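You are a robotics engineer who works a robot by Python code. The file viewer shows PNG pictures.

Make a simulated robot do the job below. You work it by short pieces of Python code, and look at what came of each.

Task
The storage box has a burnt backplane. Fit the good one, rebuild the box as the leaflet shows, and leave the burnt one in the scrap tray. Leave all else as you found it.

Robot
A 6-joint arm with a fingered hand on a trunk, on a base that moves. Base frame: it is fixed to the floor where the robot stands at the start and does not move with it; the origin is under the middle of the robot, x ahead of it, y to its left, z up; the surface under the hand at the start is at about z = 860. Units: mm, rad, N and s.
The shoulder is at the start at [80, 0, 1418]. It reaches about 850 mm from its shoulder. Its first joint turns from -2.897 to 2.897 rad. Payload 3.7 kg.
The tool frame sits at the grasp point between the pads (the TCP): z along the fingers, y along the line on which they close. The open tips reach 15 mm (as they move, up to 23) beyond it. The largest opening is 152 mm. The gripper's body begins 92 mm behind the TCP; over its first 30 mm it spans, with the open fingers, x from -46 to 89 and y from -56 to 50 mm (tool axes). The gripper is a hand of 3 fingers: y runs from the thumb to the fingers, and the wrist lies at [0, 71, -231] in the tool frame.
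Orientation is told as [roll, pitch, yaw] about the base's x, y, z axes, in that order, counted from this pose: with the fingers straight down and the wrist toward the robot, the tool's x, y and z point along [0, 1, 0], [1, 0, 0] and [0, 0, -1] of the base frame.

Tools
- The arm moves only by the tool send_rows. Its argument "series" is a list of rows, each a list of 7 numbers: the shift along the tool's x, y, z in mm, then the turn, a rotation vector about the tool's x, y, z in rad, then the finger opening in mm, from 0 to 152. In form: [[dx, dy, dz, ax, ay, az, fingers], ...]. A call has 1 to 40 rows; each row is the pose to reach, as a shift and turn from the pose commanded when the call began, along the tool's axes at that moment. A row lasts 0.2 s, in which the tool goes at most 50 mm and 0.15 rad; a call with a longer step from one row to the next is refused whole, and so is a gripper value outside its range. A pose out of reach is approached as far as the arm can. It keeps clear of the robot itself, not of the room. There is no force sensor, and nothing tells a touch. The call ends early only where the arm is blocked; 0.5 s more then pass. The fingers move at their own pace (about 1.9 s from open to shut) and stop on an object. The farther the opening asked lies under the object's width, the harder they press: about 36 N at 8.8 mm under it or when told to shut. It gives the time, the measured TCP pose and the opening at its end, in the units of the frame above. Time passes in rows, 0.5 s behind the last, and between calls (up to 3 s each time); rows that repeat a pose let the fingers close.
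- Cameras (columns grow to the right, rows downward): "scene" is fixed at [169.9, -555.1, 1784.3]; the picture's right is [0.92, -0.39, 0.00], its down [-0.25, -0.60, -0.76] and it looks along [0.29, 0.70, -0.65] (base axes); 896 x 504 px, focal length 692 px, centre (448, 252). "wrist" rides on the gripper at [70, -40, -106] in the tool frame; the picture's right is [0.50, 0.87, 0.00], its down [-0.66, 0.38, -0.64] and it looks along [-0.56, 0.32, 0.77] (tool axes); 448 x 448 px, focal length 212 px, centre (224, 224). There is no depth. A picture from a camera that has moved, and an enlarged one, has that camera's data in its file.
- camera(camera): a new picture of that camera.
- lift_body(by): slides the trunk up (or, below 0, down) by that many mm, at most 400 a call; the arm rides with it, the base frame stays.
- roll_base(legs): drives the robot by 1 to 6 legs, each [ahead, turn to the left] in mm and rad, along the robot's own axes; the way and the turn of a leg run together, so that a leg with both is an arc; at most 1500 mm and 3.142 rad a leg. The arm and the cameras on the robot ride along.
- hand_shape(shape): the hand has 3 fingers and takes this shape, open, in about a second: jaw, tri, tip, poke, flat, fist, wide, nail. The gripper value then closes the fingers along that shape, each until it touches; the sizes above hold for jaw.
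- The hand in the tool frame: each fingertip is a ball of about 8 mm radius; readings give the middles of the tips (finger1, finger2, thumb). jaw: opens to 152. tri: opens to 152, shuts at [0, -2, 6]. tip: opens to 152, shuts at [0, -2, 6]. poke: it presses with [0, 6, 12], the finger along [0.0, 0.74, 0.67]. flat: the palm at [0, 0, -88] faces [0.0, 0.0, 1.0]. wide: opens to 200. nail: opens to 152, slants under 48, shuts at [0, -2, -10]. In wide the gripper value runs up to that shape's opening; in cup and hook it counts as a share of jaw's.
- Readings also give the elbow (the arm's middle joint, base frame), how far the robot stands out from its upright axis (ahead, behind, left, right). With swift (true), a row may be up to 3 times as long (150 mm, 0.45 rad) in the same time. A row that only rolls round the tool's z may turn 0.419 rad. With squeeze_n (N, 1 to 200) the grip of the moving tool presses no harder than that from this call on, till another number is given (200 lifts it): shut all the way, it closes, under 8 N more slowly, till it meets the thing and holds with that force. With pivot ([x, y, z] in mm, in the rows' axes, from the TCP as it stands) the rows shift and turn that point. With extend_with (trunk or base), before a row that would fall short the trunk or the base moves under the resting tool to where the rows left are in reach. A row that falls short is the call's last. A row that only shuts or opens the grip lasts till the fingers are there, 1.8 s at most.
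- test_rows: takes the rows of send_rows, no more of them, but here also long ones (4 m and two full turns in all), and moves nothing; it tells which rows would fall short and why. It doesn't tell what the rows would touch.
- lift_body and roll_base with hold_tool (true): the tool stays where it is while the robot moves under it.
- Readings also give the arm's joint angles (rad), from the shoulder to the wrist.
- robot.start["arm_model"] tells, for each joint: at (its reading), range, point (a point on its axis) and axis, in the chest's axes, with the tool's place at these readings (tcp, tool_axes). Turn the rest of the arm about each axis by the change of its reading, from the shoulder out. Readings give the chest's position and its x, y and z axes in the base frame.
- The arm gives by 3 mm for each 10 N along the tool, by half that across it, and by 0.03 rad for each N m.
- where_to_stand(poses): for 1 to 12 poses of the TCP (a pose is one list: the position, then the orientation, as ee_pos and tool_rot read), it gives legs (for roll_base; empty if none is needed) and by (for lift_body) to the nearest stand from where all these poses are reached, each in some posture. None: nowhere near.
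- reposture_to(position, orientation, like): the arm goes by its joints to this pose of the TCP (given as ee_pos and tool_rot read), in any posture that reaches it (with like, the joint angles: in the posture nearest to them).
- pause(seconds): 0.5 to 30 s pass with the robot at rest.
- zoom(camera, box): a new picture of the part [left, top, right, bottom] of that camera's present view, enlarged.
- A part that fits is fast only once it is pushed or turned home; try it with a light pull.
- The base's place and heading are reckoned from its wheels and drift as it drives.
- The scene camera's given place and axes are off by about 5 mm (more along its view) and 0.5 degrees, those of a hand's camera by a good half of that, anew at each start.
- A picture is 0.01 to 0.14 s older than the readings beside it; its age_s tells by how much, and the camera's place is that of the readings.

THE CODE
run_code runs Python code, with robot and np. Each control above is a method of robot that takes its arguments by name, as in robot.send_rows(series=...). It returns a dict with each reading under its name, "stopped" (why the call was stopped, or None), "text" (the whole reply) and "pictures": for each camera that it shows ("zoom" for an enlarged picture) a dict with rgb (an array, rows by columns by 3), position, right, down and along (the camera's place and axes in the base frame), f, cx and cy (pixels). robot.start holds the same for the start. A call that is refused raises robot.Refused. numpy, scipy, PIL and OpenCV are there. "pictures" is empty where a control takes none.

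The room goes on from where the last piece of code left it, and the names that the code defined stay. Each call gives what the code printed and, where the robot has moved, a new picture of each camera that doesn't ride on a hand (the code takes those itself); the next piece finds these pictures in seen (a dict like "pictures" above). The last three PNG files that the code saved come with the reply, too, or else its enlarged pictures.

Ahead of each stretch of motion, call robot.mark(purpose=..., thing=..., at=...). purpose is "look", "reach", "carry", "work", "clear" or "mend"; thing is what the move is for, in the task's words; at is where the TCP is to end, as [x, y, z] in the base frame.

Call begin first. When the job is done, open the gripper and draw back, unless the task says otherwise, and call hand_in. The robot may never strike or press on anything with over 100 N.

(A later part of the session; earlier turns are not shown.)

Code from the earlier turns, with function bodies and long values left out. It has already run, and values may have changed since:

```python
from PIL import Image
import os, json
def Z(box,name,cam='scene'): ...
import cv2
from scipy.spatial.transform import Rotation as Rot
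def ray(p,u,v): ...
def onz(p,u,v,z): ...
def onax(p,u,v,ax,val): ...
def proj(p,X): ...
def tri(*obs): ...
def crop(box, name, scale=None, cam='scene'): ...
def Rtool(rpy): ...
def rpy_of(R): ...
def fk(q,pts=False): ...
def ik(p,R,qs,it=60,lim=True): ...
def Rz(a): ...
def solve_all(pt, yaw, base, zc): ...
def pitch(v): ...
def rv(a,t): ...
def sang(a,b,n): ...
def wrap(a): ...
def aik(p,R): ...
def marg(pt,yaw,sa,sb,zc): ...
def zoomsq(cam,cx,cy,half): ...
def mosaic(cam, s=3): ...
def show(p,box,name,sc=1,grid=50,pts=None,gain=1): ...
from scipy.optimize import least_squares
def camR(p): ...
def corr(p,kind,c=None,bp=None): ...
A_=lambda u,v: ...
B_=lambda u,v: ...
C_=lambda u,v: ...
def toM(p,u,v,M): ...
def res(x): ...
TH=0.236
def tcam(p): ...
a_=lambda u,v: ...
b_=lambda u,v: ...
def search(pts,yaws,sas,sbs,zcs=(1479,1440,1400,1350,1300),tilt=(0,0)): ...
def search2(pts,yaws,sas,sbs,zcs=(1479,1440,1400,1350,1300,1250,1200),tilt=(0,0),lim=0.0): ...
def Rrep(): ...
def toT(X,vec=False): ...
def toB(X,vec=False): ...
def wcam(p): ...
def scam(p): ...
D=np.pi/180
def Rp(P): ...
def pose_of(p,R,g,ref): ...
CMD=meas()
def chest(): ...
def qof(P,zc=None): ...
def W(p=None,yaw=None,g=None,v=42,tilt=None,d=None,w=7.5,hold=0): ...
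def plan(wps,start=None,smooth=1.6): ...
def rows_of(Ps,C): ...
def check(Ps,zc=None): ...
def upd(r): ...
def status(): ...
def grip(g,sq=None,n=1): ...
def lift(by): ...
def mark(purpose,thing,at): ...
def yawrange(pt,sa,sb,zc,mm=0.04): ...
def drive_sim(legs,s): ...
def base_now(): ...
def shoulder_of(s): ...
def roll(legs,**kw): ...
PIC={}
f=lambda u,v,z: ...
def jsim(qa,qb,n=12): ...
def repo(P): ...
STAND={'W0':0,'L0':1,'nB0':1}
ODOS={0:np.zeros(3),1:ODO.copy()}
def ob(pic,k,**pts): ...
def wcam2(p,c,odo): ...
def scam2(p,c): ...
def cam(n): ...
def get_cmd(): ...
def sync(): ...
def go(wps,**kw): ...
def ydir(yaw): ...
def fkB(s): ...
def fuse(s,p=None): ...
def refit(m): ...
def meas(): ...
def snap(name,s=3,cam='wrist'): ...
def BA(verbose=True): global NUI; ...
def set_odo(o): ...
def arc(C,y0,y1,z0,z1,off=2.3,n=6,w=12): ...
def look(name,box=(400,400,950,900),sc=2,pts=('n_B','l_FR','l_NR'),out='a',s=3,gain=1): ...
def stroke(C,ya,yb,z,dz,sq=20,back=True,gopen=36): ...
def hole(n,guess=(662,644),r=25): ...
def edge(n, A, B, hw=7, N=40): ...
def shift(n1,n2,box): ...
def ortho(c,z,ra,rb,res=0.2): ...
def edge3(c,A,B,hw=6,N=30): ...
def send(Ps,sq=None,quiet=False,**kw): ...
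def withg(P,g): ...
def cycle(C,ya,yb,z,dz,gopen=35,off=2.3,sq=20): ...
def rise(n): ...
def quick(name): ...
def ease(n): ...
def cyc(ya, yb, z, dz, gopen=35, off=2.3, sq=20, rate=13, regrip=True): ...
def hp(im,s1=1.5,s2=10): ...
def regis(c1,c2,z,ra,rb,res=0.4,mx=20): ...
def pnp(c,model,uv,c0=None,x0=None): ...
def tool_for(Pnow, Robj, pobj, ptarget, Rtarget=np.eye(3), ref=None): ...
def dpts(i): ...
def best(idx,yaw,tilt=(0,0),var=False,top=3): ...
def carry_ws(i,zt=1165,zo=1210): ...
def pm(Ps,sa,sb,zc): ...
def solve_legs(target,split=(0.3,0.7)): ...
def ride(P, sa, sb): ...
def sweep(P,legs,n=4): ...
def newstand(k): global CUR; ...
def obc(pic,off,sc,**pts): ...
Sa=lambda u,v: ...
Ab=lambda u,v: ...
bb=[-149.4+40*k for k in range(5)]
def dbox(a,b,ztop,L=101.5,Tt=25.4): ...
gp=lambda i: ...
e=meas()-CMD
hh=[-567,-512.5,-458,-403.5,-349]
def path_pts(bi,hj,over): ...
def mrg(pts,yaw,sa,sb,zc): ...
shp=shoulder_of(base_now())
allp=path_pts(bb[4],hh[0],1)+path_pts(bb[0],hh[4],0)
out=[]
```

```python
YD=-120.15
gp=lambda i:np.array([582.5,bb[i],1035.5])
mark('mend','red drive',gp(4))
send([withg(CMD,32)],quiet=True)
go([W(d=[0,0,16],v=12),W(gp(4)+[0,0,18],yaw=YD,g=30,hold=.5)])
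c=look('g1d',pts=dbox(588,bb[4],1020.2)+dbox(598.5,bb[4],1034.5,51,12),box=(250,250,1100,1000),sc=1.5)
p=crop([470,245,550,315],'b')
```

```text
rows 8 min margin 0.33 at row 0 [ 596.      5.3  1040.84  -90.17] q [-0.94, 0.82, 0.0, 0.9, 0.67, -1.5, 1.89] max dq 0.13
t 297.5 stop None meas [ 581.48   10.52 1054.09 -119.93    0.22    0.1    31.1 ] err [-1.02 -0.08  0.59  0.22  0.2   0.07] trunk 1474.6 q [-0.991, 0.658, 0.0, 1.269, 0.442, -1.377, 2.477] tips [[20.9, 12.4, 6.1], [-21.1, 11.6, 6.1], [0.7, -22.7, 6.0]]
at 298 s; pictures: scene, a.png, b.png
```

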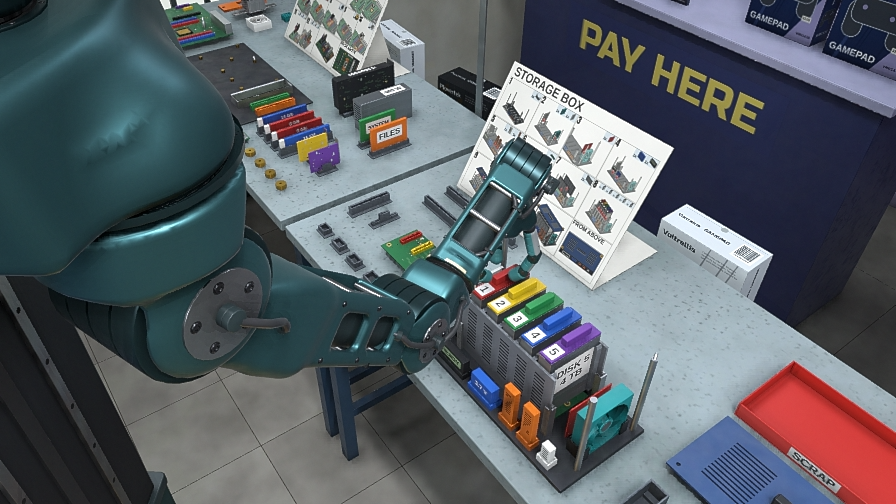

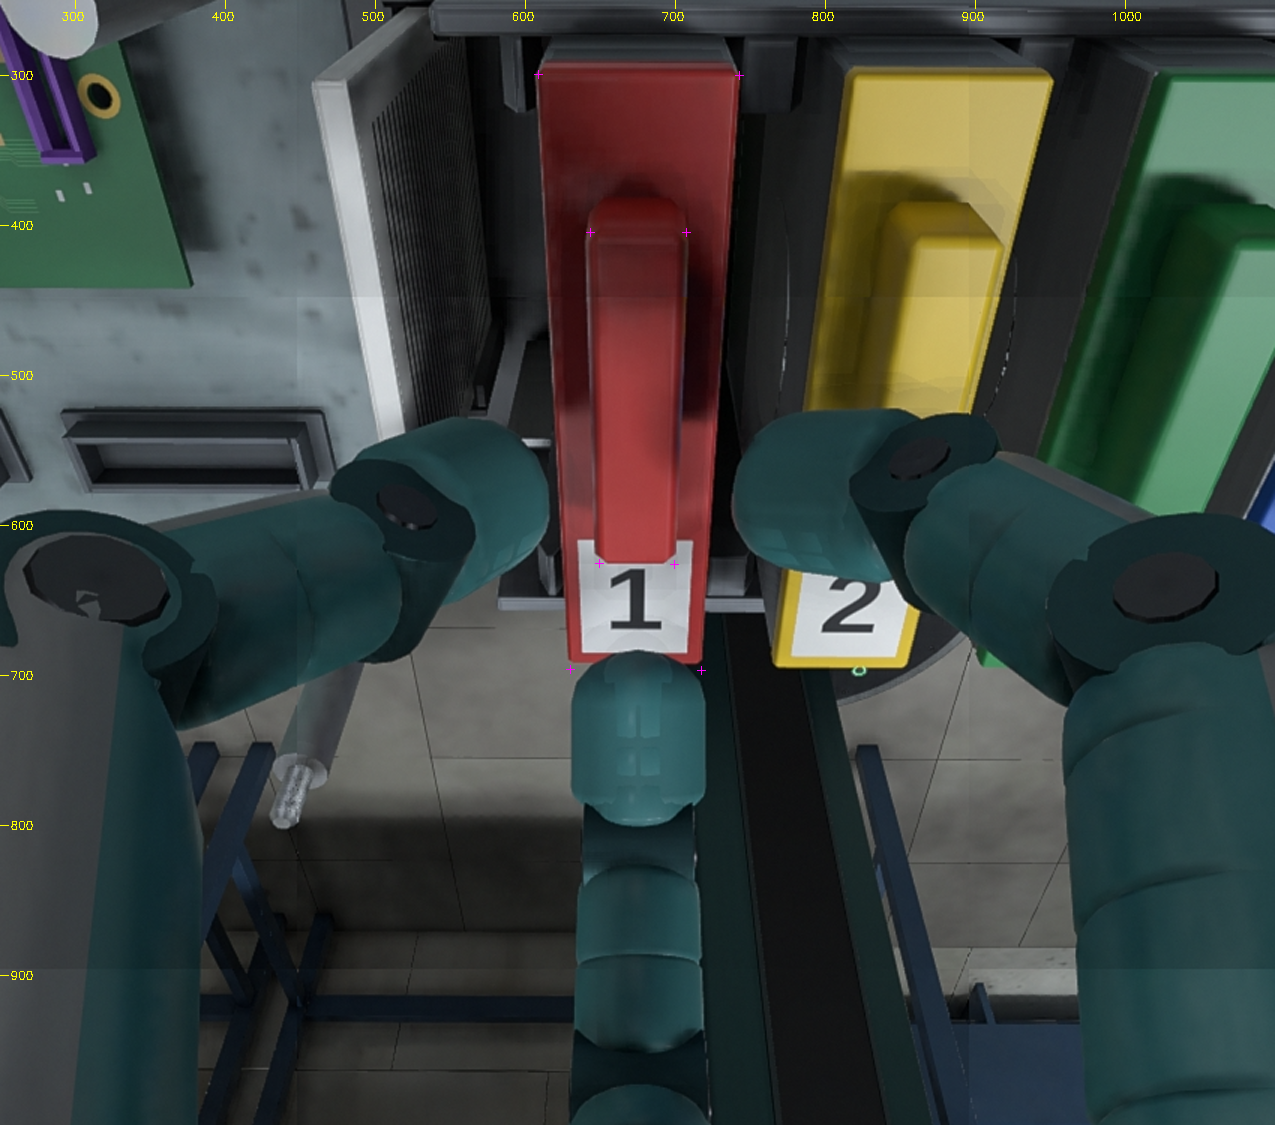

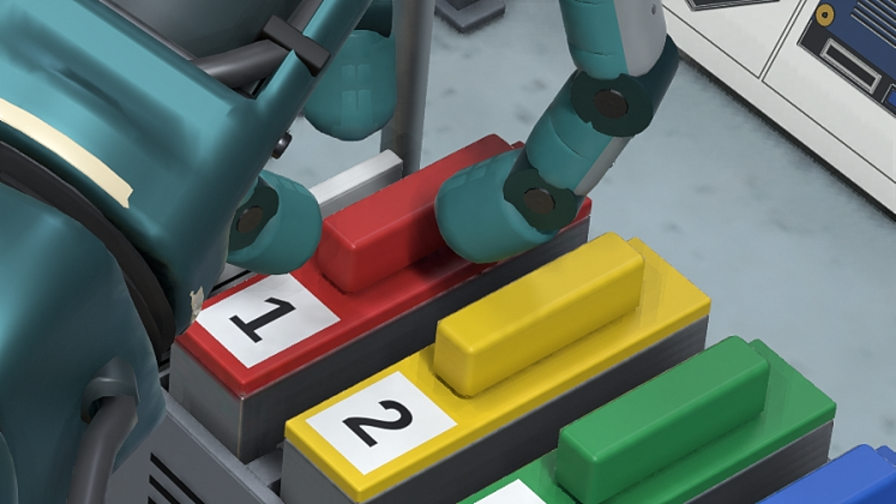

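```python
m_=meas();Rm=Rp(m_);er=Rm@np.array([.866,.5,0]);et=Rm@np.array([.5,-.866,0]);ez=Rm[:,2]
pS=scam(p)
def fit(uw,us):
    f=lambda x:np.r_[proj(c,m_[:3]+x[0]*er+x[1]*ez+x[2]*et)-uw,(proj(pS,m_[:3]+x[0]*er+x[1]*ez-x[2]*et)-us)/2]
    s=least_squares(f,[40,-5,10]);return s.x,s.fun
print('distal joint',fit([250+919/1.5,250+458/1.5],[539,202]));print('middle joint',fit([250+1166/1.5,250+586/1.5],[611,103]))
im=p['rgb'].copy()
for r_,z_,rad in [(24,6,8),(26,4.5,10.5)]:
    X=m_[:3]+r_*er+z_*ez;uv=proj(pS,X);cv2.circle(im,(int(uv[0]),int(uv[1])),int(rad*pS['f']/((X-pS['position'])@pS['along'])),(255,0,0) if rad==8 else (255,255,0),1)
Image.fromarray(im).save('b.png');os.remove('a.png')
```

```text
distal joint (array([40.77, -9.03,  7.55]), array([-0.11, -0.03,  0.28, -0.11]))
middle joint (array([ 53.71, -43.11,   9.04]), array([ 0.03,  0.05, -0.08,  0.18]))
at 298 s; pictures: b.png
```

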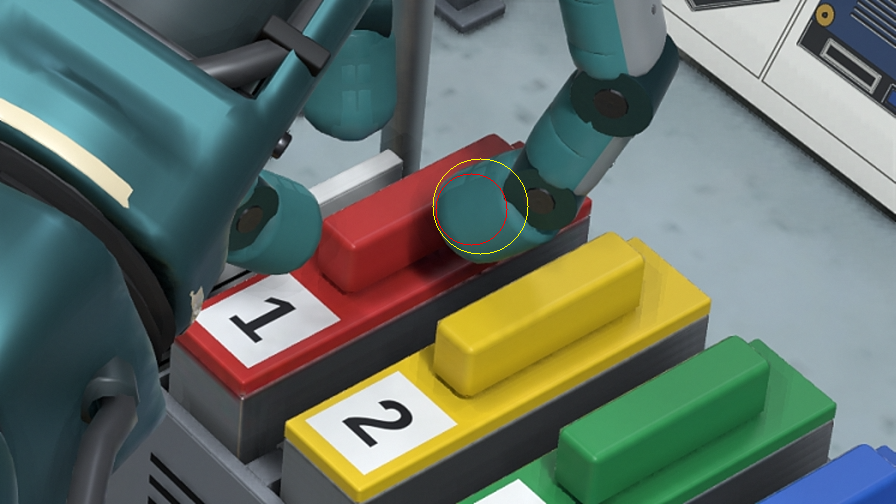

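```python
gp=lambda i:np.array([582.3,bb[i]+0.8,1035.3])
go([W(gp(4)+[0,0,9],g=27,v=8),W(gp(4),v=5,hold=.5)])
grip(0,sq=36,n=2)
c=look('g1e',pts=dbox(588,bb[4],1020.2)+dbox(598.5,bb[4],1034.5,51,12),box=(250,250,1100,1000),sc=1.5)
p=crop([470,245,550,315],'b')
```

```text
rows 6 min margin 0.53 at row 0 [ 582.46   10.78 1051.48 -120.15] q [-0.99, 0.66, 0.0, 1.25, 0.44, -1.36, 2.47] max dq 0.02
t 298.9 stop None meas [ 581.1    11.33 1036.77 -120.35    0.02    0.17   26.  ] err [-1.2  -0.07  1.47 -0.2  -0.    0.14] trunk 1474.6 q [-0.993, 0.646, 0.0, 1.225, 0.44, -1.325, 2.461] tips [[17.9, 10.9, 5.4], [-19.6, 10.9, 5.8], [0.3, -22.8, 6.9]]
t 300.6 stop None meas [ 581.62   11.95 1035.28 -120.33    0.08    0.2    12.1 ] err [-0.68  0.55 -0.02 -0.18  0.05  0.17] trunk 1475.3 q [-0.993, 0.644, 0.0, 1.223, 0.442, -1.321, 2.459] tips [[12.5, 7.4, 4.2], [-9.8, 5.9, 5.0], [-0.4, -11.9, 5.0]]
at 301 s; pictures: scene, a.png, b.png
```

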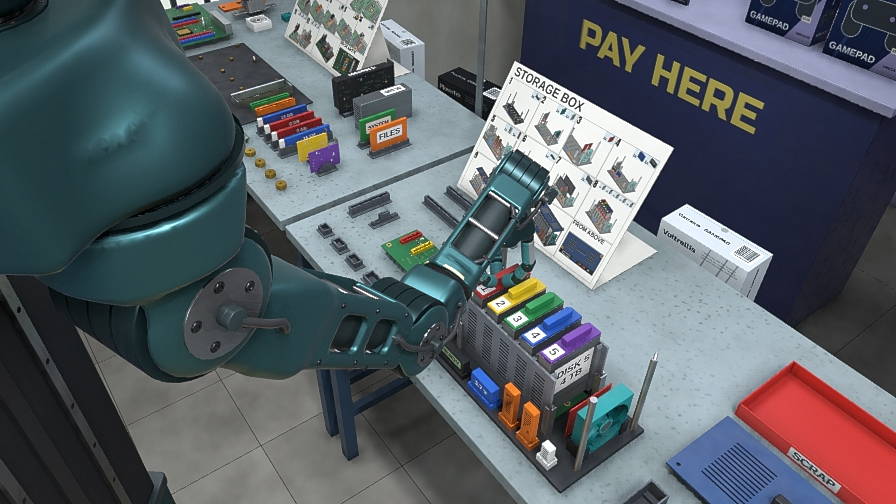

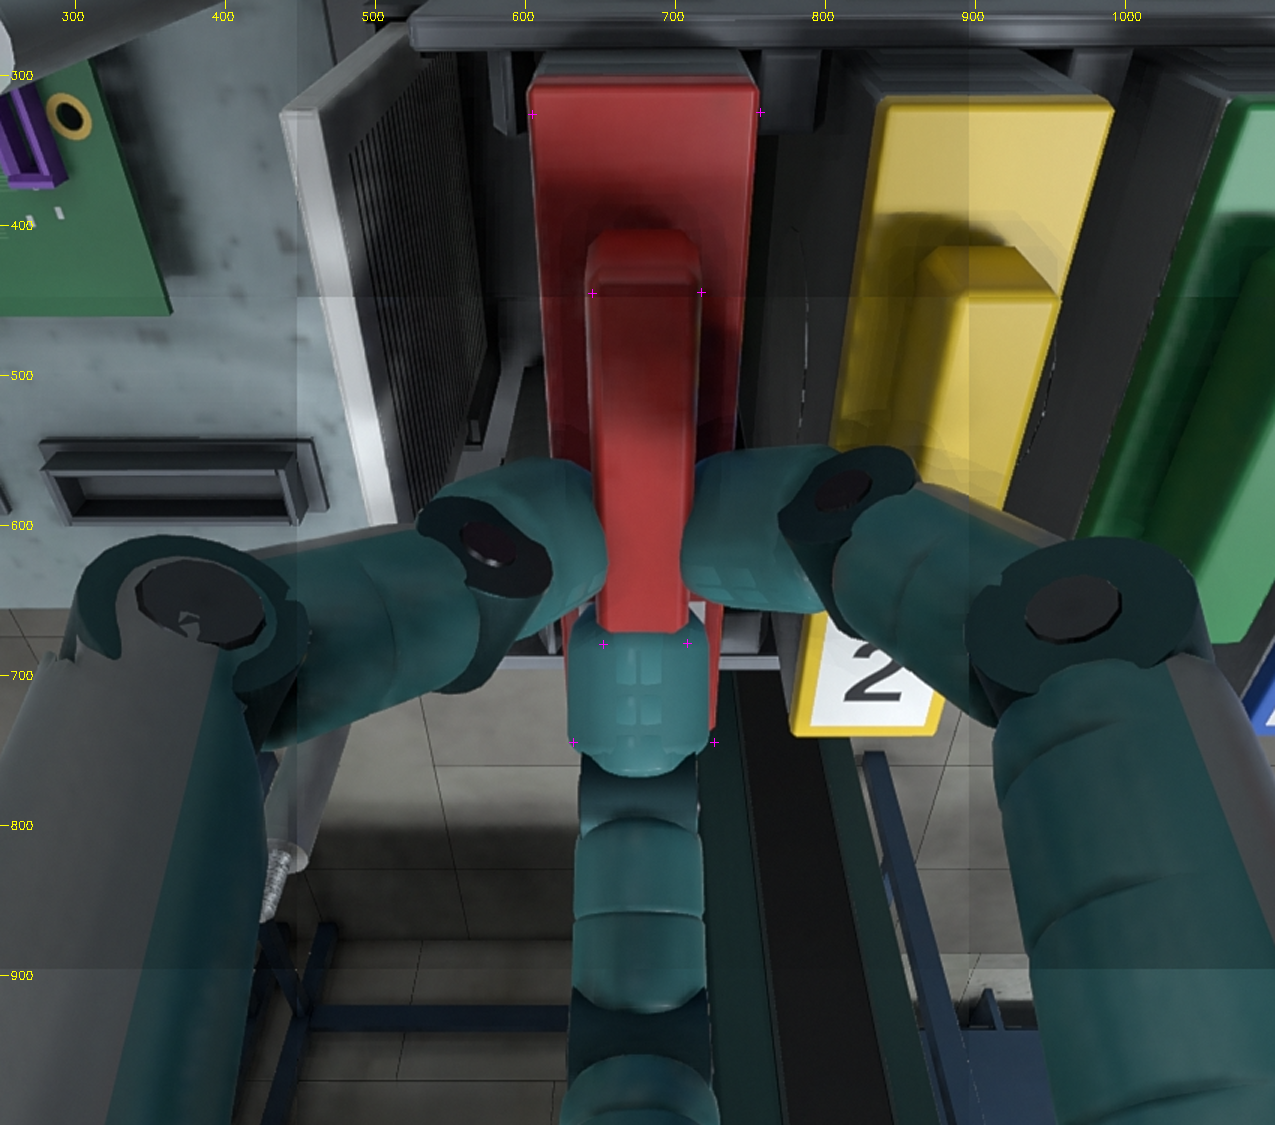

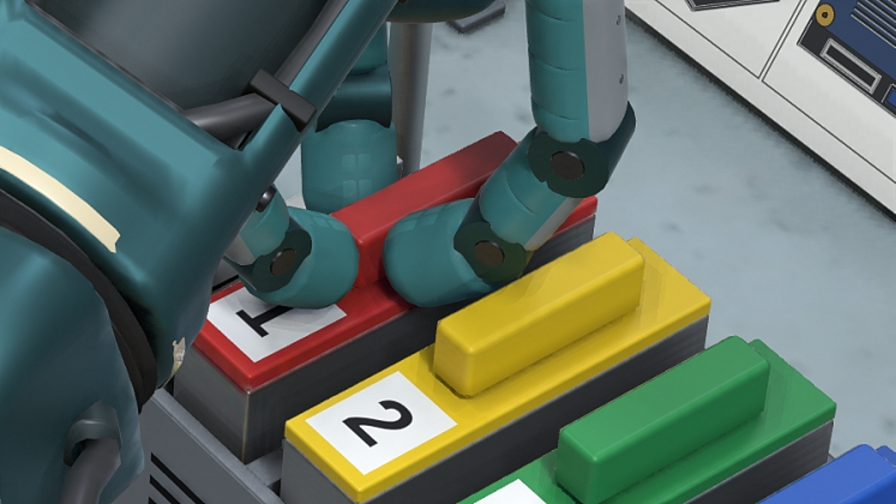

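```python
mark('work','red drive',CMD[:3]+[0,0,14])
go([W(d=[0,0,14],v=3.5,hold=.5)],smooth=.6)
c=look('g1f',pts=dbox(588,bb[4],1034.2)+dbox(598.5,bb[4],1048.5,51,12),box=(250,250,1100,1000),sc=1.5)
p=crop([470,245,550,315],'b')
```

```text
rows 6 min margin 0.53 at row 5 [ 582.3    11.4  1049.3  -120.15] q [-0.99, 0.65, 0.0, 1.26, 0.44, -1.36, 2.47] max dq 0.01
t 302.3 stop None meas [ 582.56   11.4  1047.65 -120.36    0.24    0.25   12.1 ] err [ 0.26  0.   -1.65 -0.21  0.21  0.22] trunk 1474.2 q [-0.991, 0.653, 0.0, 1.258, 0.44, -1.361, 2.477] tips [[12.5, 7.4, 4.2], [-9.8, 5.9, 5.0], [-0.4, -11.9, 5.0]]
at 302 s; pictures: scene, a.png, b.png
```

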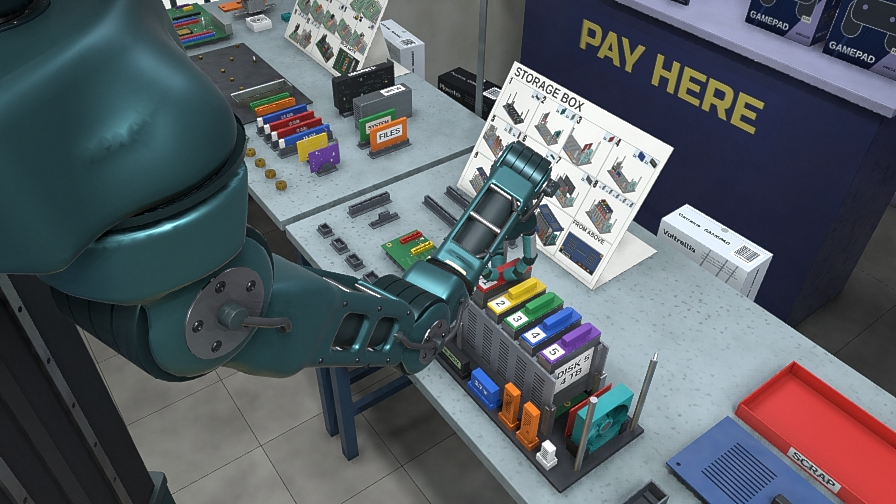

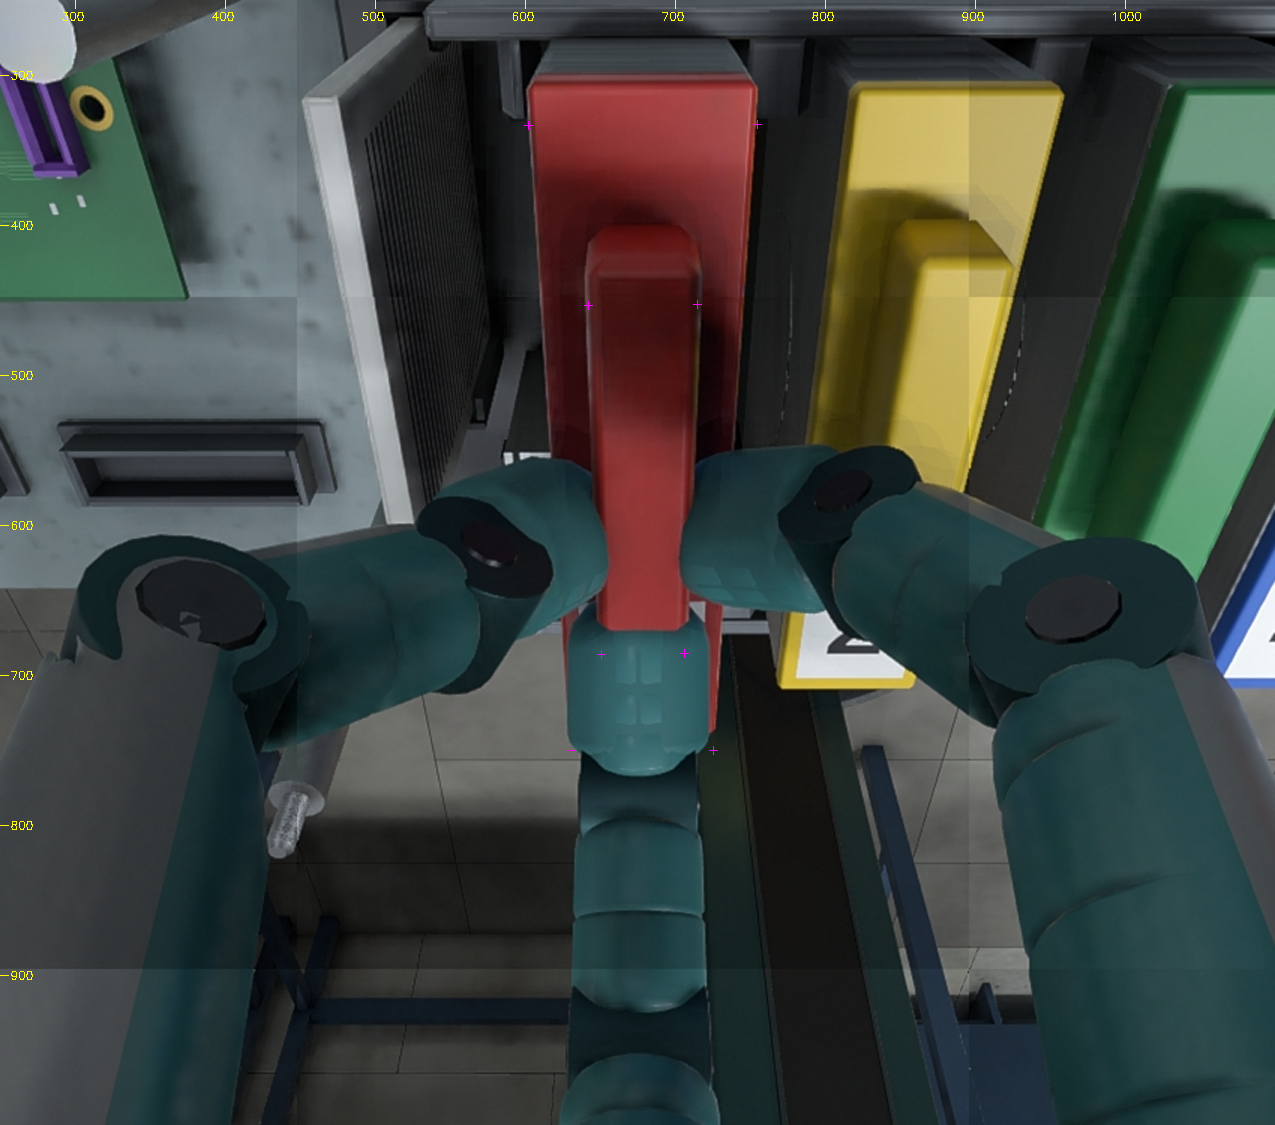

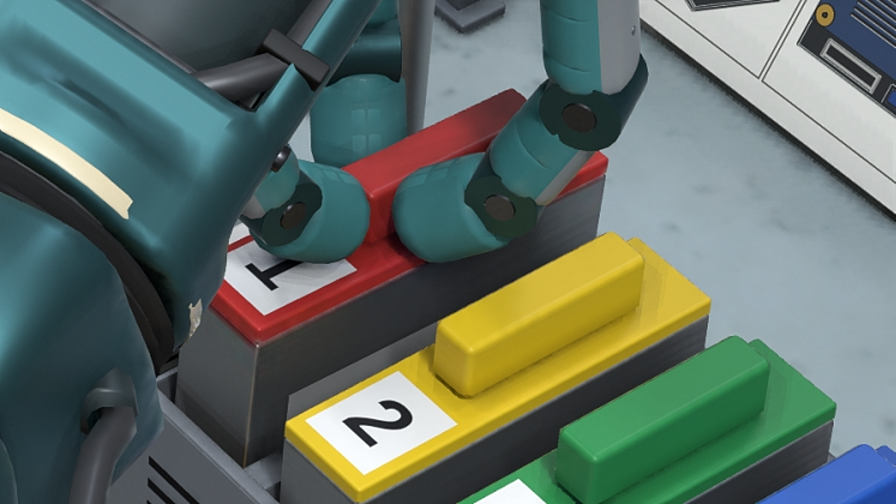

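```python
mark('carry','red drive',[532,hh[0],1025])
go([W([580.8,bb[4]+0.5,1070],v=14),W([580.8,bb[4]+0.5,1165],v=25),W([580.8,bb[4]+0.5,1214],v=25,hold=.3)])
c=look('g1g',pts=[],box=(250,150,1100,1000),sc=1.3)
p=crop([460,130,620,310],'b');pS=scam(p)
```

```text
rows 10 min margin 0.23 at row 9 [ 580.8    11.1  1214.   -120.15] q [-0.99, 0.87, 0.0, 1.5, 0.44, -1.78, 2.67] max dq 0.06
t 304.8 stop None meas [ 581.41   11.1  1212.24 -120.41    0.18    0.3    12.  ] err [ 0.61 -0.   -1.76 -0.26  0.15  0.27] trunk 1474.2 q [-0.991, 0.871, 0.0, 1.492, 0.438, -1.772, 2.669] tips [[12.5, 7.4, 4.2], [-9.3, 4.9, 5.0], [-0.4, -11.9, 5.0]]
at 305 s; pictures: scene, a.png, b.png
```

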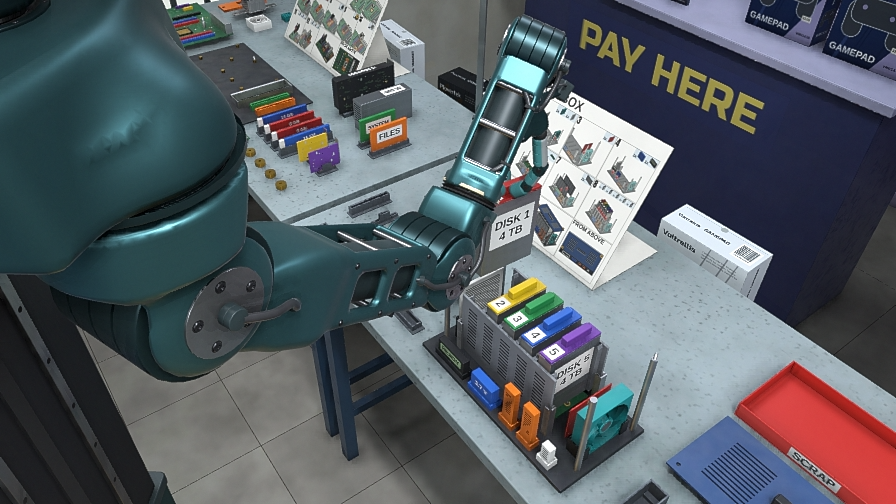

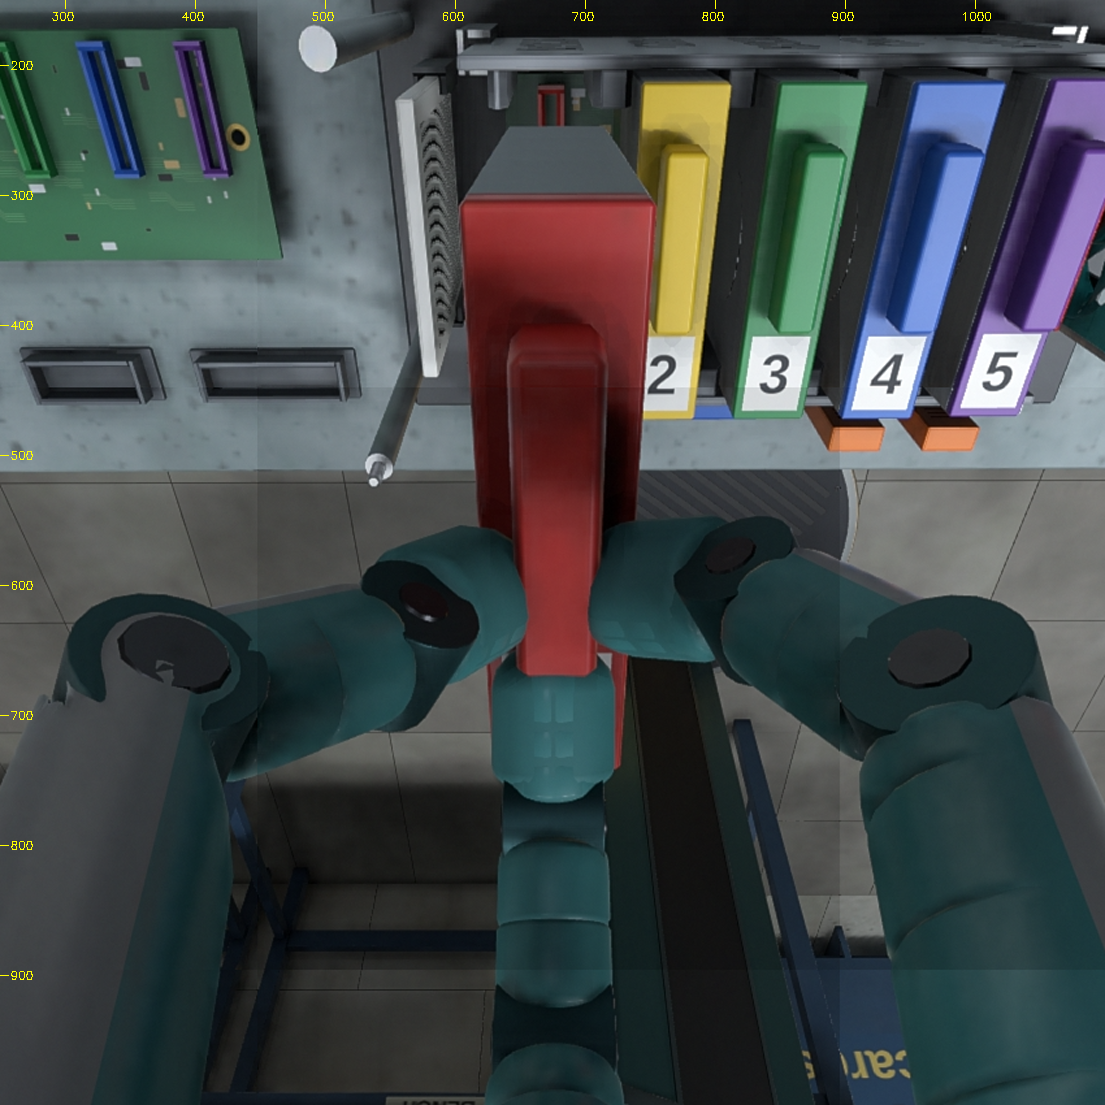

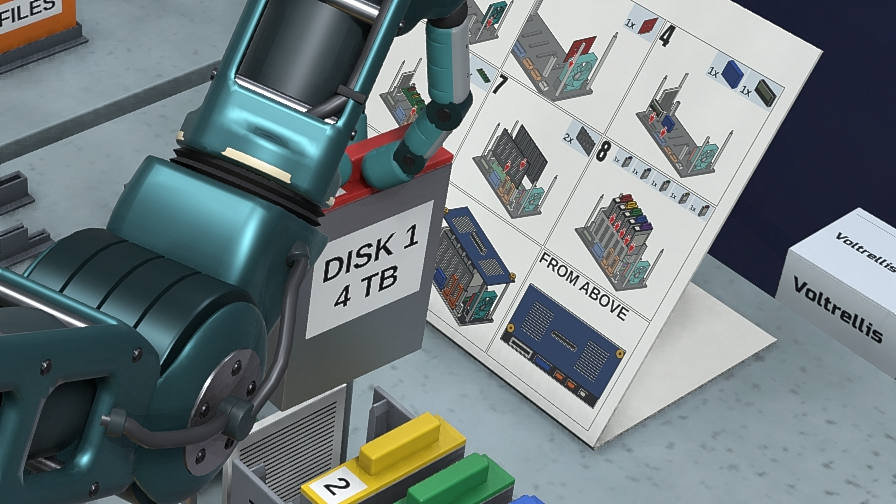

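```python
w_=lambda u,v:(250+u/1.3,150+v/1.3)
Xb=tri((c,*w_(609,126)),(pS,420,349));Xt=tri((c,*w_(656,204)),(pS,453,154));print(Xb,Xt)
print('bl',onz(c,*w_(509,126),Xb[0][2]),'tl',onz(c,*w_(461,204),Xt[0][2]),'near bottom',onax(pS,280,412,1,Xb[0][1]),'tcp',meas())
# holders
def zo(n,z,ra,rb,out,res=0.25,gain=1.3,step=10):
    c=cam(n) if isinstance(n,str) else n
    im=ortho(c,z,ra,rb,res)[::-1,::-1];im=(255*(im/255.)**(1/gain)).astype(np.uint8).copy();H,Wd=im.shape[:2]
    for a in range(int(np.ceil(ra[0]/step))*step,int(ra[1]),step):
        y=int(round(H-1-(a-ra[0])/res));cv2.line(im,(0,y),(8,y),(255,255,0),1);cv2.putText(im,str(a),(10,y+4),0,0.35,(255,255,0),1)
    for b in range(int(np.ceil(rb[0]/step))*step,int(rb[1]),step):
        x=int(round(Wd-1-(b-rb[0])/res));cv2.line(im,(x,0),(x,8),(255,255,0),1)
        if (b//step)%2==0: cv2.putText(im,str(b),(x-14,20),0,0.35,(255,255,0),1)
    Image.fromarray(im).save(out+'.png');return lambda x,y:np.array([ra[0]+(H-1-y)*res,rb[0]+(Wd-1-x)*res,z])
zo('L0',895.1,(470,610),(-600,-320),'a');zo('lid6',895.1,(470,610),(-600,-320),'b');zo('nB0',895.1,(470,610),(-600,-320),'c')
```

```text
(array([ 633.36,   -3.52, 1063.02]), array([0.63, 0.63])) (array([ 640.37,   -2.78, 1194.27]), array([0.08, 0.08]))
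bl [ 633.96   21.57 1063.02] tl [ 640.59   22.41 1194.27] near bottom [ 531.25   -3.52 1070.29] tcp [ 581.41   11.1  1212.24 -120.41    0.18    0.3    12.  ]
at 305 s; pictures: a.png, b.png, c.png
```

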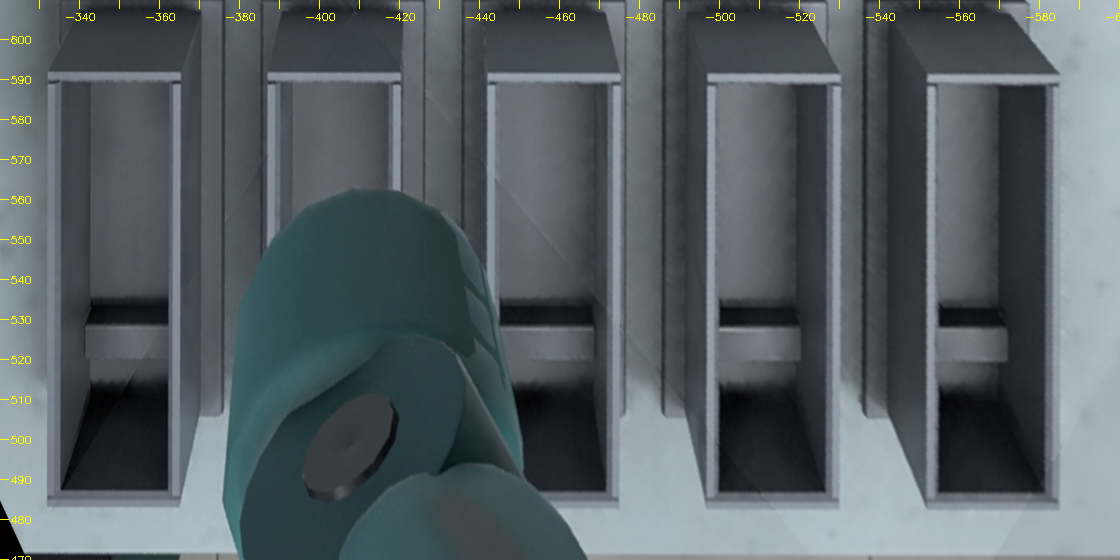

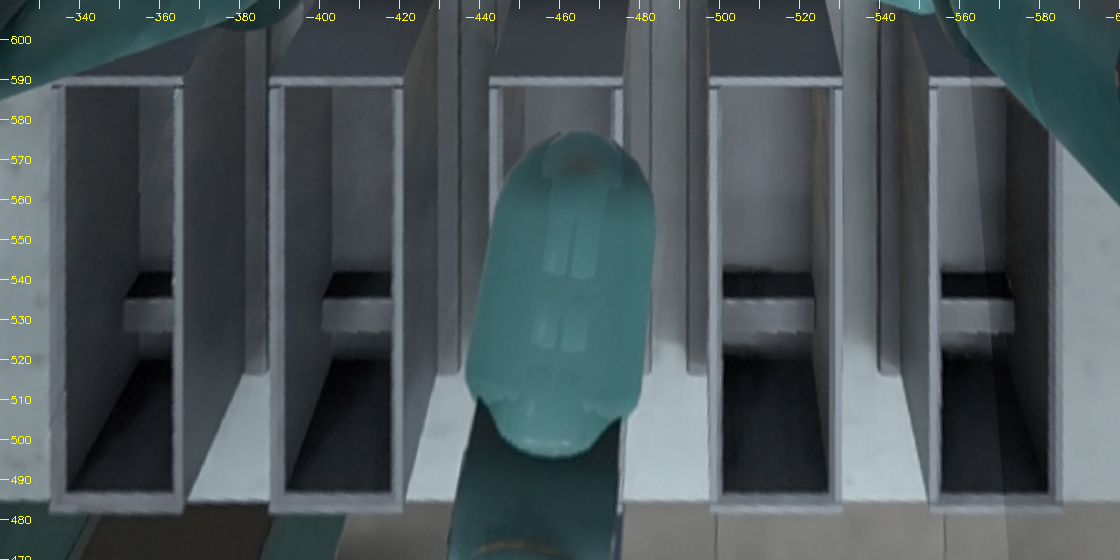

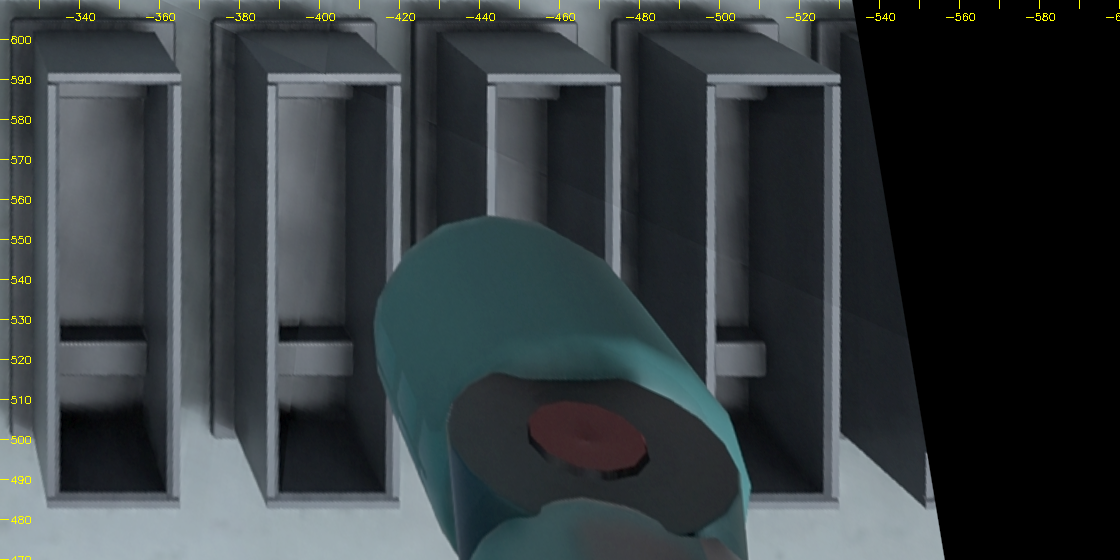

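```python
from scipy.ndimage import gaussian_filter1d
def find_edges(c,segs,hw,step=7):
    g=c.get('_lab')
    if g is None:
        g=cv2.cvtColor(c['rgb'],cv2.COLOR_RGB2LAB).astype(np.float32);c['_lab']=g
    H,Wd=g.shape[:2];out=[];s=np.arange(-hw-3,hw+3.01,.25)
    for k,(A,B) in enumerate(segs):
        if min((A-c['position'])@c['along'],(B-c['position'])@c['along'])<20: continue
        a,b=proj(c,A),proj(c,B);L=np.linalg.norm(b-a)
        if L<4: continue
        t=(b-a)/L;nn=np.array([-t[1],t[0]]);n=int(min(max(L/step,2),25))
        for f in (np.arange(n)+.5)/n:
            q=proj(c,A+f*(B-A))
            if not(hw+6<q[0]<Wd-hw-6 and hw+6<q[1]<H-hw-6): continue
            P=q+np.arange(-2,3)[:,None,None]*t+s[None,:,None]*nn-.5
            pr=cv2.remap(g,P[...,0].astype(np.float32),P[...,1].astype(np.float32),cv2.INTER_LINEAR).mean(0)
            d=np.linalg.norm(gaussian_filter1d(pr,3.2,axis=0,order=1),axis=1)*4
            d0=d[12:-12];ss=s[12:-12];i=(d0*np.exp(-.5*(ss/(hw*.8))**2)).argmax()
            j=i+12
            while 0<j<len(d)-1 and max(d[j-1],d[j+1])>d[j]: j+=1 if d[j+1]>d[j-1] else -1
            if d[j]>1.6: out.append((k,f,q+nn*s[j],nn,d[j]))
    return out
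def fit_obj(cs,segs,p0,R0_=np.eye(3),sig=(4,4,4,.08,.08,.08),hws=(10,5,2.5),verbose=True):
    # cs: camera or list of cameras; segs: list (or one list per camera) of segments in the object's frame
    if isinstance(cs,dict): cs=[cs];segs=[segs]
    segs=[np.array(s,float) for s in segs];x=np.zeros(6);p0=np.array(p0,float);sig=np.array(sig,float)
    tr=lambda x,X:X@(Rot.from_rotvec(x[3:]).as_matrix()@R0_).T+p0+x[:3]
    for hw in hws:
        dat=[]
        for c,sg in zip(cs,segs):
            E=find_edges(c,tr(x,sg),hw)
            if E: dat.append((c,np.array([sg[k,0]+f*(sg[k,1]-sg[k,0]) for k,f,_,_,_ in E]),np.array([e[2] for e in E]),np.array([e[3] for e in E])))
        def res(x): return np.concatenate([((proj(c,tr(x,X))-q)*n).sum(1) for c,X,q,n in dat])
        for it in range(6):
            w=1/np.sqrt(1+(res(x)/(hw*(0.5 if it<2 else 0.25)))**2) if it else 1
            x=least_squares(lambda x:np.r_[res(x)*w/1.5,x/sig],x,x_scale=sig).x
    r=res(x);R=Rot.from_rotvec(x[3:]).as_matrix()@R0_
    if verbose: print('fit',p0+x[:3],'rot',Rot.from_matrix(R).as_rotvec()/D,'n',len(r),'inl %.2f'%np.mean(np.abs(r)<1),'med %.2f'%np.median(np.abs(r)))
    return p0+x[:3],R
def draw(c,segs,box,name,sc=1.5,gain=1.2,col=(255,0,255)):
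    show(c,box,name,sc=sc,grid=100,gain=gain);im=np.array(Image.open(name+'.png'));l,t=max(int(box[0]),0),max(int(box[1]),0)
    for A,B in segs:
        if min((A-c['position'])@c['along'],(B-c['position'])@c['along'])<20: continue
        a,b=proj(c,A),proj(c,B);n=int(min(np.linalg.norm(b-a)*sc/7,300))+2
        for f in np.linspace(0,1,n):
            q=(a+f*(b-a)-[l,t])*sc-.5;x,y=int(round(q[0])),int(round(q[1]))
            if 0<=x<im.shape[1] and 0<=y<im.shape[0]: im[y,x]=col
    Image.fromarray(im).save(name+'.png')
def put(segs,p,R=np.eye(3)): return np.array(segs,float)@R.T+p
def rect(a0,a1,b0,b1,z): return [[(a0,b0,z),(a1,b0,z)],[(a1,b0,z),(a1,b1,z)],[(a1,b1,z),(a0,b1,z)],[(a0,b1,z),(a0,b0,z)]]
DL,DT,DH=50.8,12.6,131.4   # drive frame: origin at the middle of the cap's top
DRV=[[(DL,s*DT,-8),(DL,s*DT,-DH+2)] for s in (-1,1)]+[[(DL,-DT+1,-DH),(DL,DT-1,-DH)],[(DL,-DT+1,-4),(DL,DT-1,-4)]]+[[(DL-2,s*DT,-.8),(10,s*DT,-.8)] for s in (-1,1)]+[[(-14.6,-4,13.8),(-14.6,4,13.8)]]
DALL=rect(-DL,DL,-DT,DT,0)+rect(-DL,DL,-DT,DT,-DH)+[[(sa*DL,sb*DT,0),(sa*DL,sb*DT,-DH)] for sa in (-1,1) for sb in (-1,1)]
Rd=Rot.from_rotvec([0,3.2*D,0]).as_matrix()
pd,Rd=fit_obj(c,DRV,[589.7,10,1197],Rd)
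print(proj(pS,put([[DL,-DT,-DH],[-DL,-DT,-DH],[DL,-DT,0]],pd,Rd)))
draw(c,put(DRV,pd,Rd),(550,200,820,720),'a',sc=2.2);os.remove('b.png');os.remove('c.png')
```

```text
fit [ 590.06   10.03 1198.29] rot [-0.41  2.97 -0.18] n 100 inl 0.88 med 0.28
[[422.27 346.9 ]
 [281.51 411.57]
 [453.94 151.42]]
at 305 s; pictures: a.png
```

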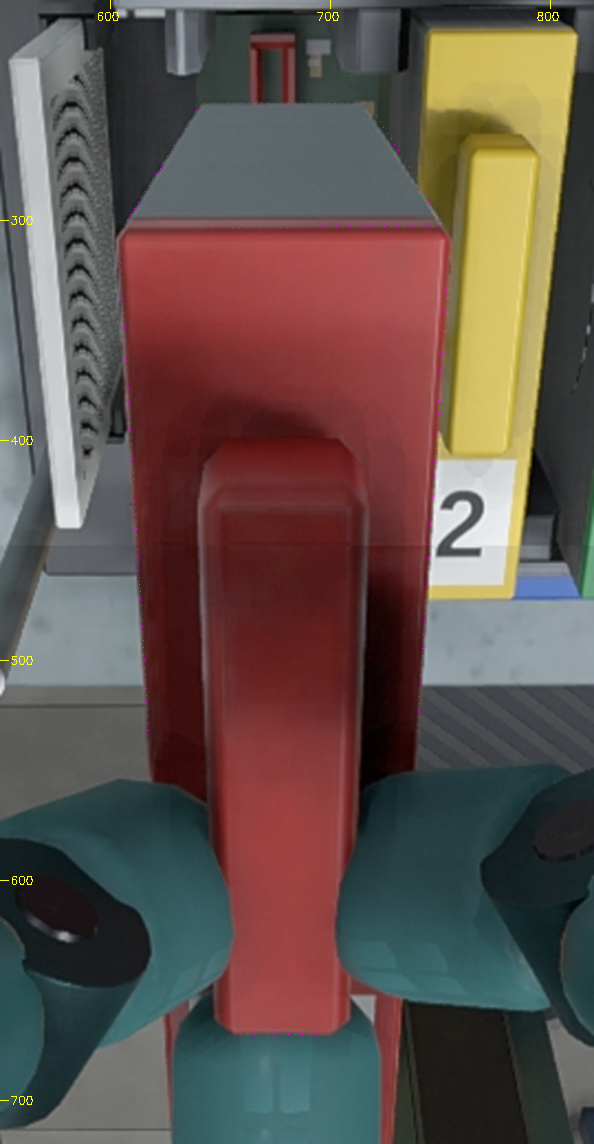

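```python
hh=[-568.3,-513.5,-458.6,-403.6,-348.7];HA=537.5
def toolpose_of_pic(n):
    m=PIC[n];o=ODOS[STAND[n]];Z=Rz(-TH+o[2]);return Z@m['tcp']+np.r_[o[:2],0],Z@m['Rt']
def inhand(n,p,R):
    x,Rt_=toolpose_of_pic(n);return Rt_.T@(p-x),Rt_.T@R
def tool_at(H,p,R=np.eye(3),g=0):
    Rt_=R@H[1].T;return pose_of(np.array(p,float)-Rt_@H[0],Rt_,g,CMD[3])
def obj_at(H,P=None):
    P=meas() if P is None else P;R=Rp(P);return P[:3]+R@H[0],R@H[1]
def WP(P,dz=0,**kw): return W(P[:3]+[0,0,dz],yaw=P[3],tilt=P[4:6],**kw)
HD=inhand('g1g',pd-[0,0,0.7],Rd);print(HD)
Pp=tool_at(HD,[HA,hh[0],1006],Rz(-.1*D));print(Pp)
ws=[W([583,-245,1216],yaw=-127,tilt=Pp[4:6],v=36),W([570,-330,1205],yaw=-127,v=36),WP(Pp,75,v=36),WP(Pp,42,v=14,hold=.5)]
go(ws,smooth=2)
HOLD=lambda j:rect(HA-54,HA+54,hh[j]-16.5,hh[j]+16.5,895.1)
snap('h1',3);c=cam('h1');p0_,R0_=obj_at(HD);pd,Rd=fit_obj(c,DRV,p0_,R0_);print(p0_)
draw(c,np.vstack([put(DRV,pd,Rd)]+[HOLD(j) for j in range(5)]),(150,100,1000,800),'a',sc=1.5)
```

```text
(array([ 8.11, -3.61, 14.67]), array([[ 0.86, -0.5 ,  0.03],
       [-0.5 , -0.86, -0.03],
       [ 0.05,  0.01, -1.  ]]))
[ 528.01 -567.47 1020.26 -120.33    0.56   -2.62    0.  ]
rows 22 min margin -0.00 at row 10 [ 567.98 -340.85 1198.61 -126.58] q [-0.25, 0.79, 0.0, 1.61, 0.79, -2.01, 2.29] max dq 0.20
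t 309.7 stop None meas [ 527.45 -567.21 1061.66 -120.52    0.3    -2.38   12.3 ] err [-0.56  0.25 -0.61 -0.18 -0.26  0.24] trunk 1475.2 q [0.154, 1.044, 0.0, 0.499, 0.709, -1.7, 1.328] tips [[12.5, 7.4, 4.2], [-8.8, 5.1, 3.6], [-0.4, -11.9, 5.0]]
fit [ 537.1  -567.95 1048.69] rot [-0.14  0.23 -0.  ] n 98 inl 0.78 med 0.22
[ 536.87 -568.14 1047.36]
at 310 s; pictures: scene, a.png
```

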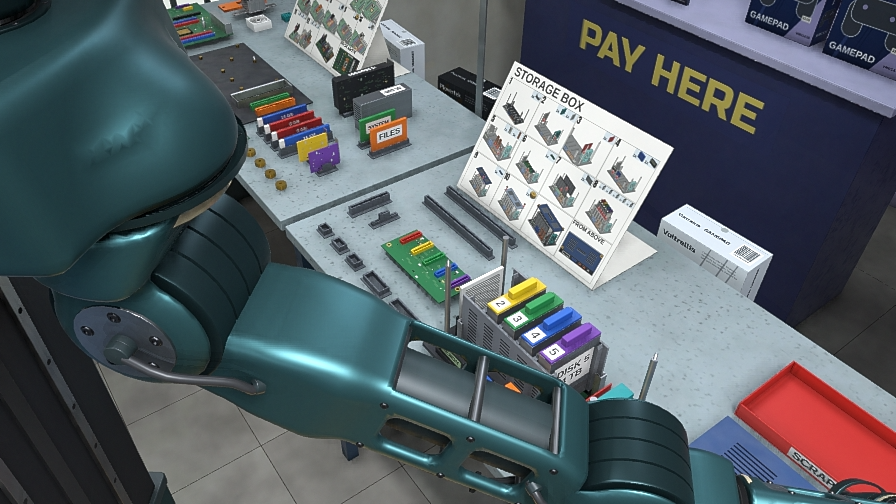

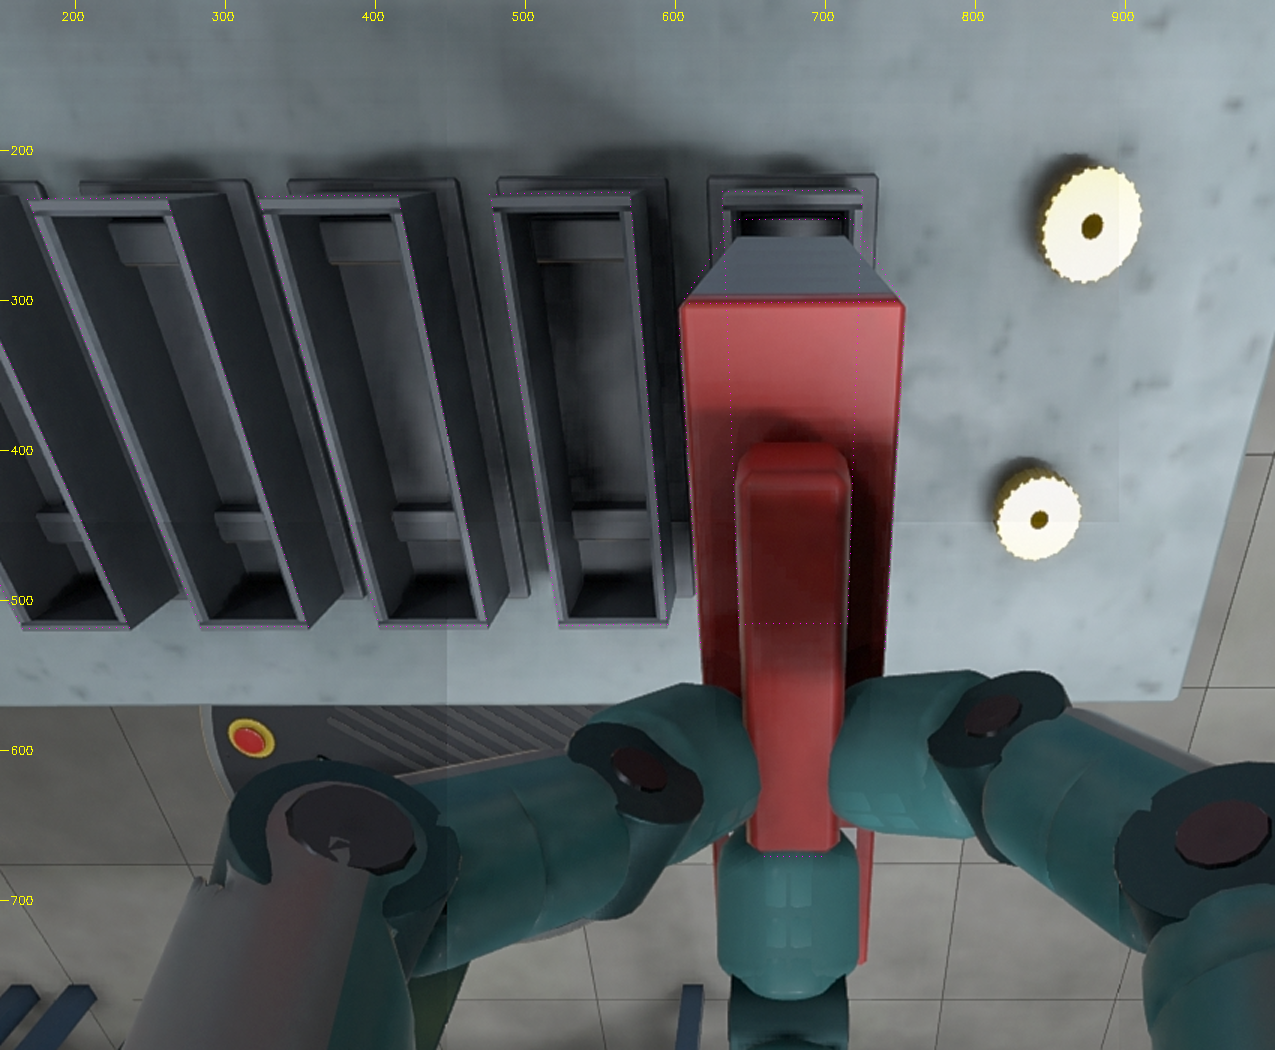

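```python
def fit_drive(n,H,guess=2.5,verbose=True):
    c=cam(n);x,Rt_=toolpose_of_pic(n);p0=x+Rt_@H[0];R=Rt_@H[1];rvv=Rot.from_matrix(R).as_rotvec();rvv[1]=guess*D
    return fit_obj(c,DRV,p0,Rot.from_rotvec(rvv).as_matrix(),sig=(3,2,1.5,.04,.04,.03),hws=(7,4,2),verbose=verbose)
pd,Rd=fit_drive('h1',HD);foot=pd+Rd@[0,0,-DH];print('foot',foot)
ph,Rh=fit_obj(c,np.vstack([HOLD(j) for j in (1,2,3)]+[HOLD(0)[1:2]])-[HA,hh[0],895.1],[HA,hh[0],895.1],sig=(2,2,.01,1e-4,1e-4,.005),hws=(3,2))
draw(c,np.vstack([put(DRV,pd,Rd)]),(550,150,850,720),'a',sc=2)
for zc in (1475,1450,1430,1410): print(zc,[round(qof(CMD+[5,0,dz,0,0,0,0],zc)[1],2) for dz in (0,-20,-42)])
print(onz(c,150+1092/1.5,100+226/1.5,876.2),onz(c,150+1040/1.5,100+520/1.5,876.2))
```

```text
fit [ 537.14 -567.92 1049.38] rot [-0.34  1.66 -0.02] n 96 inl 0.86 med 0.22
foot [ 533.34 -568.7   918.04]
fit [ 537.96 -568.18  895.1 ] rot [ 0.    0.   -0.06] n 229 inl 0.93 med 0.37
1475 [np.float64(-0.01), np.float64(-0.07), np.float64(-0.15)]
1450 [np.float64(0.07), np.float64(0.02), np.float64(-0.06)]
1430 [np.float64(0.12), np.float64(0.07), np.float64(0.01)]
1410 [np.float64(0.14), np.float64(0.12), np.float64(0.07)]
[ 582.59 -644.94  876.2 ] [ 508.07 -643.17  876.2 ]
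at 310 s; pictures: a.png
```

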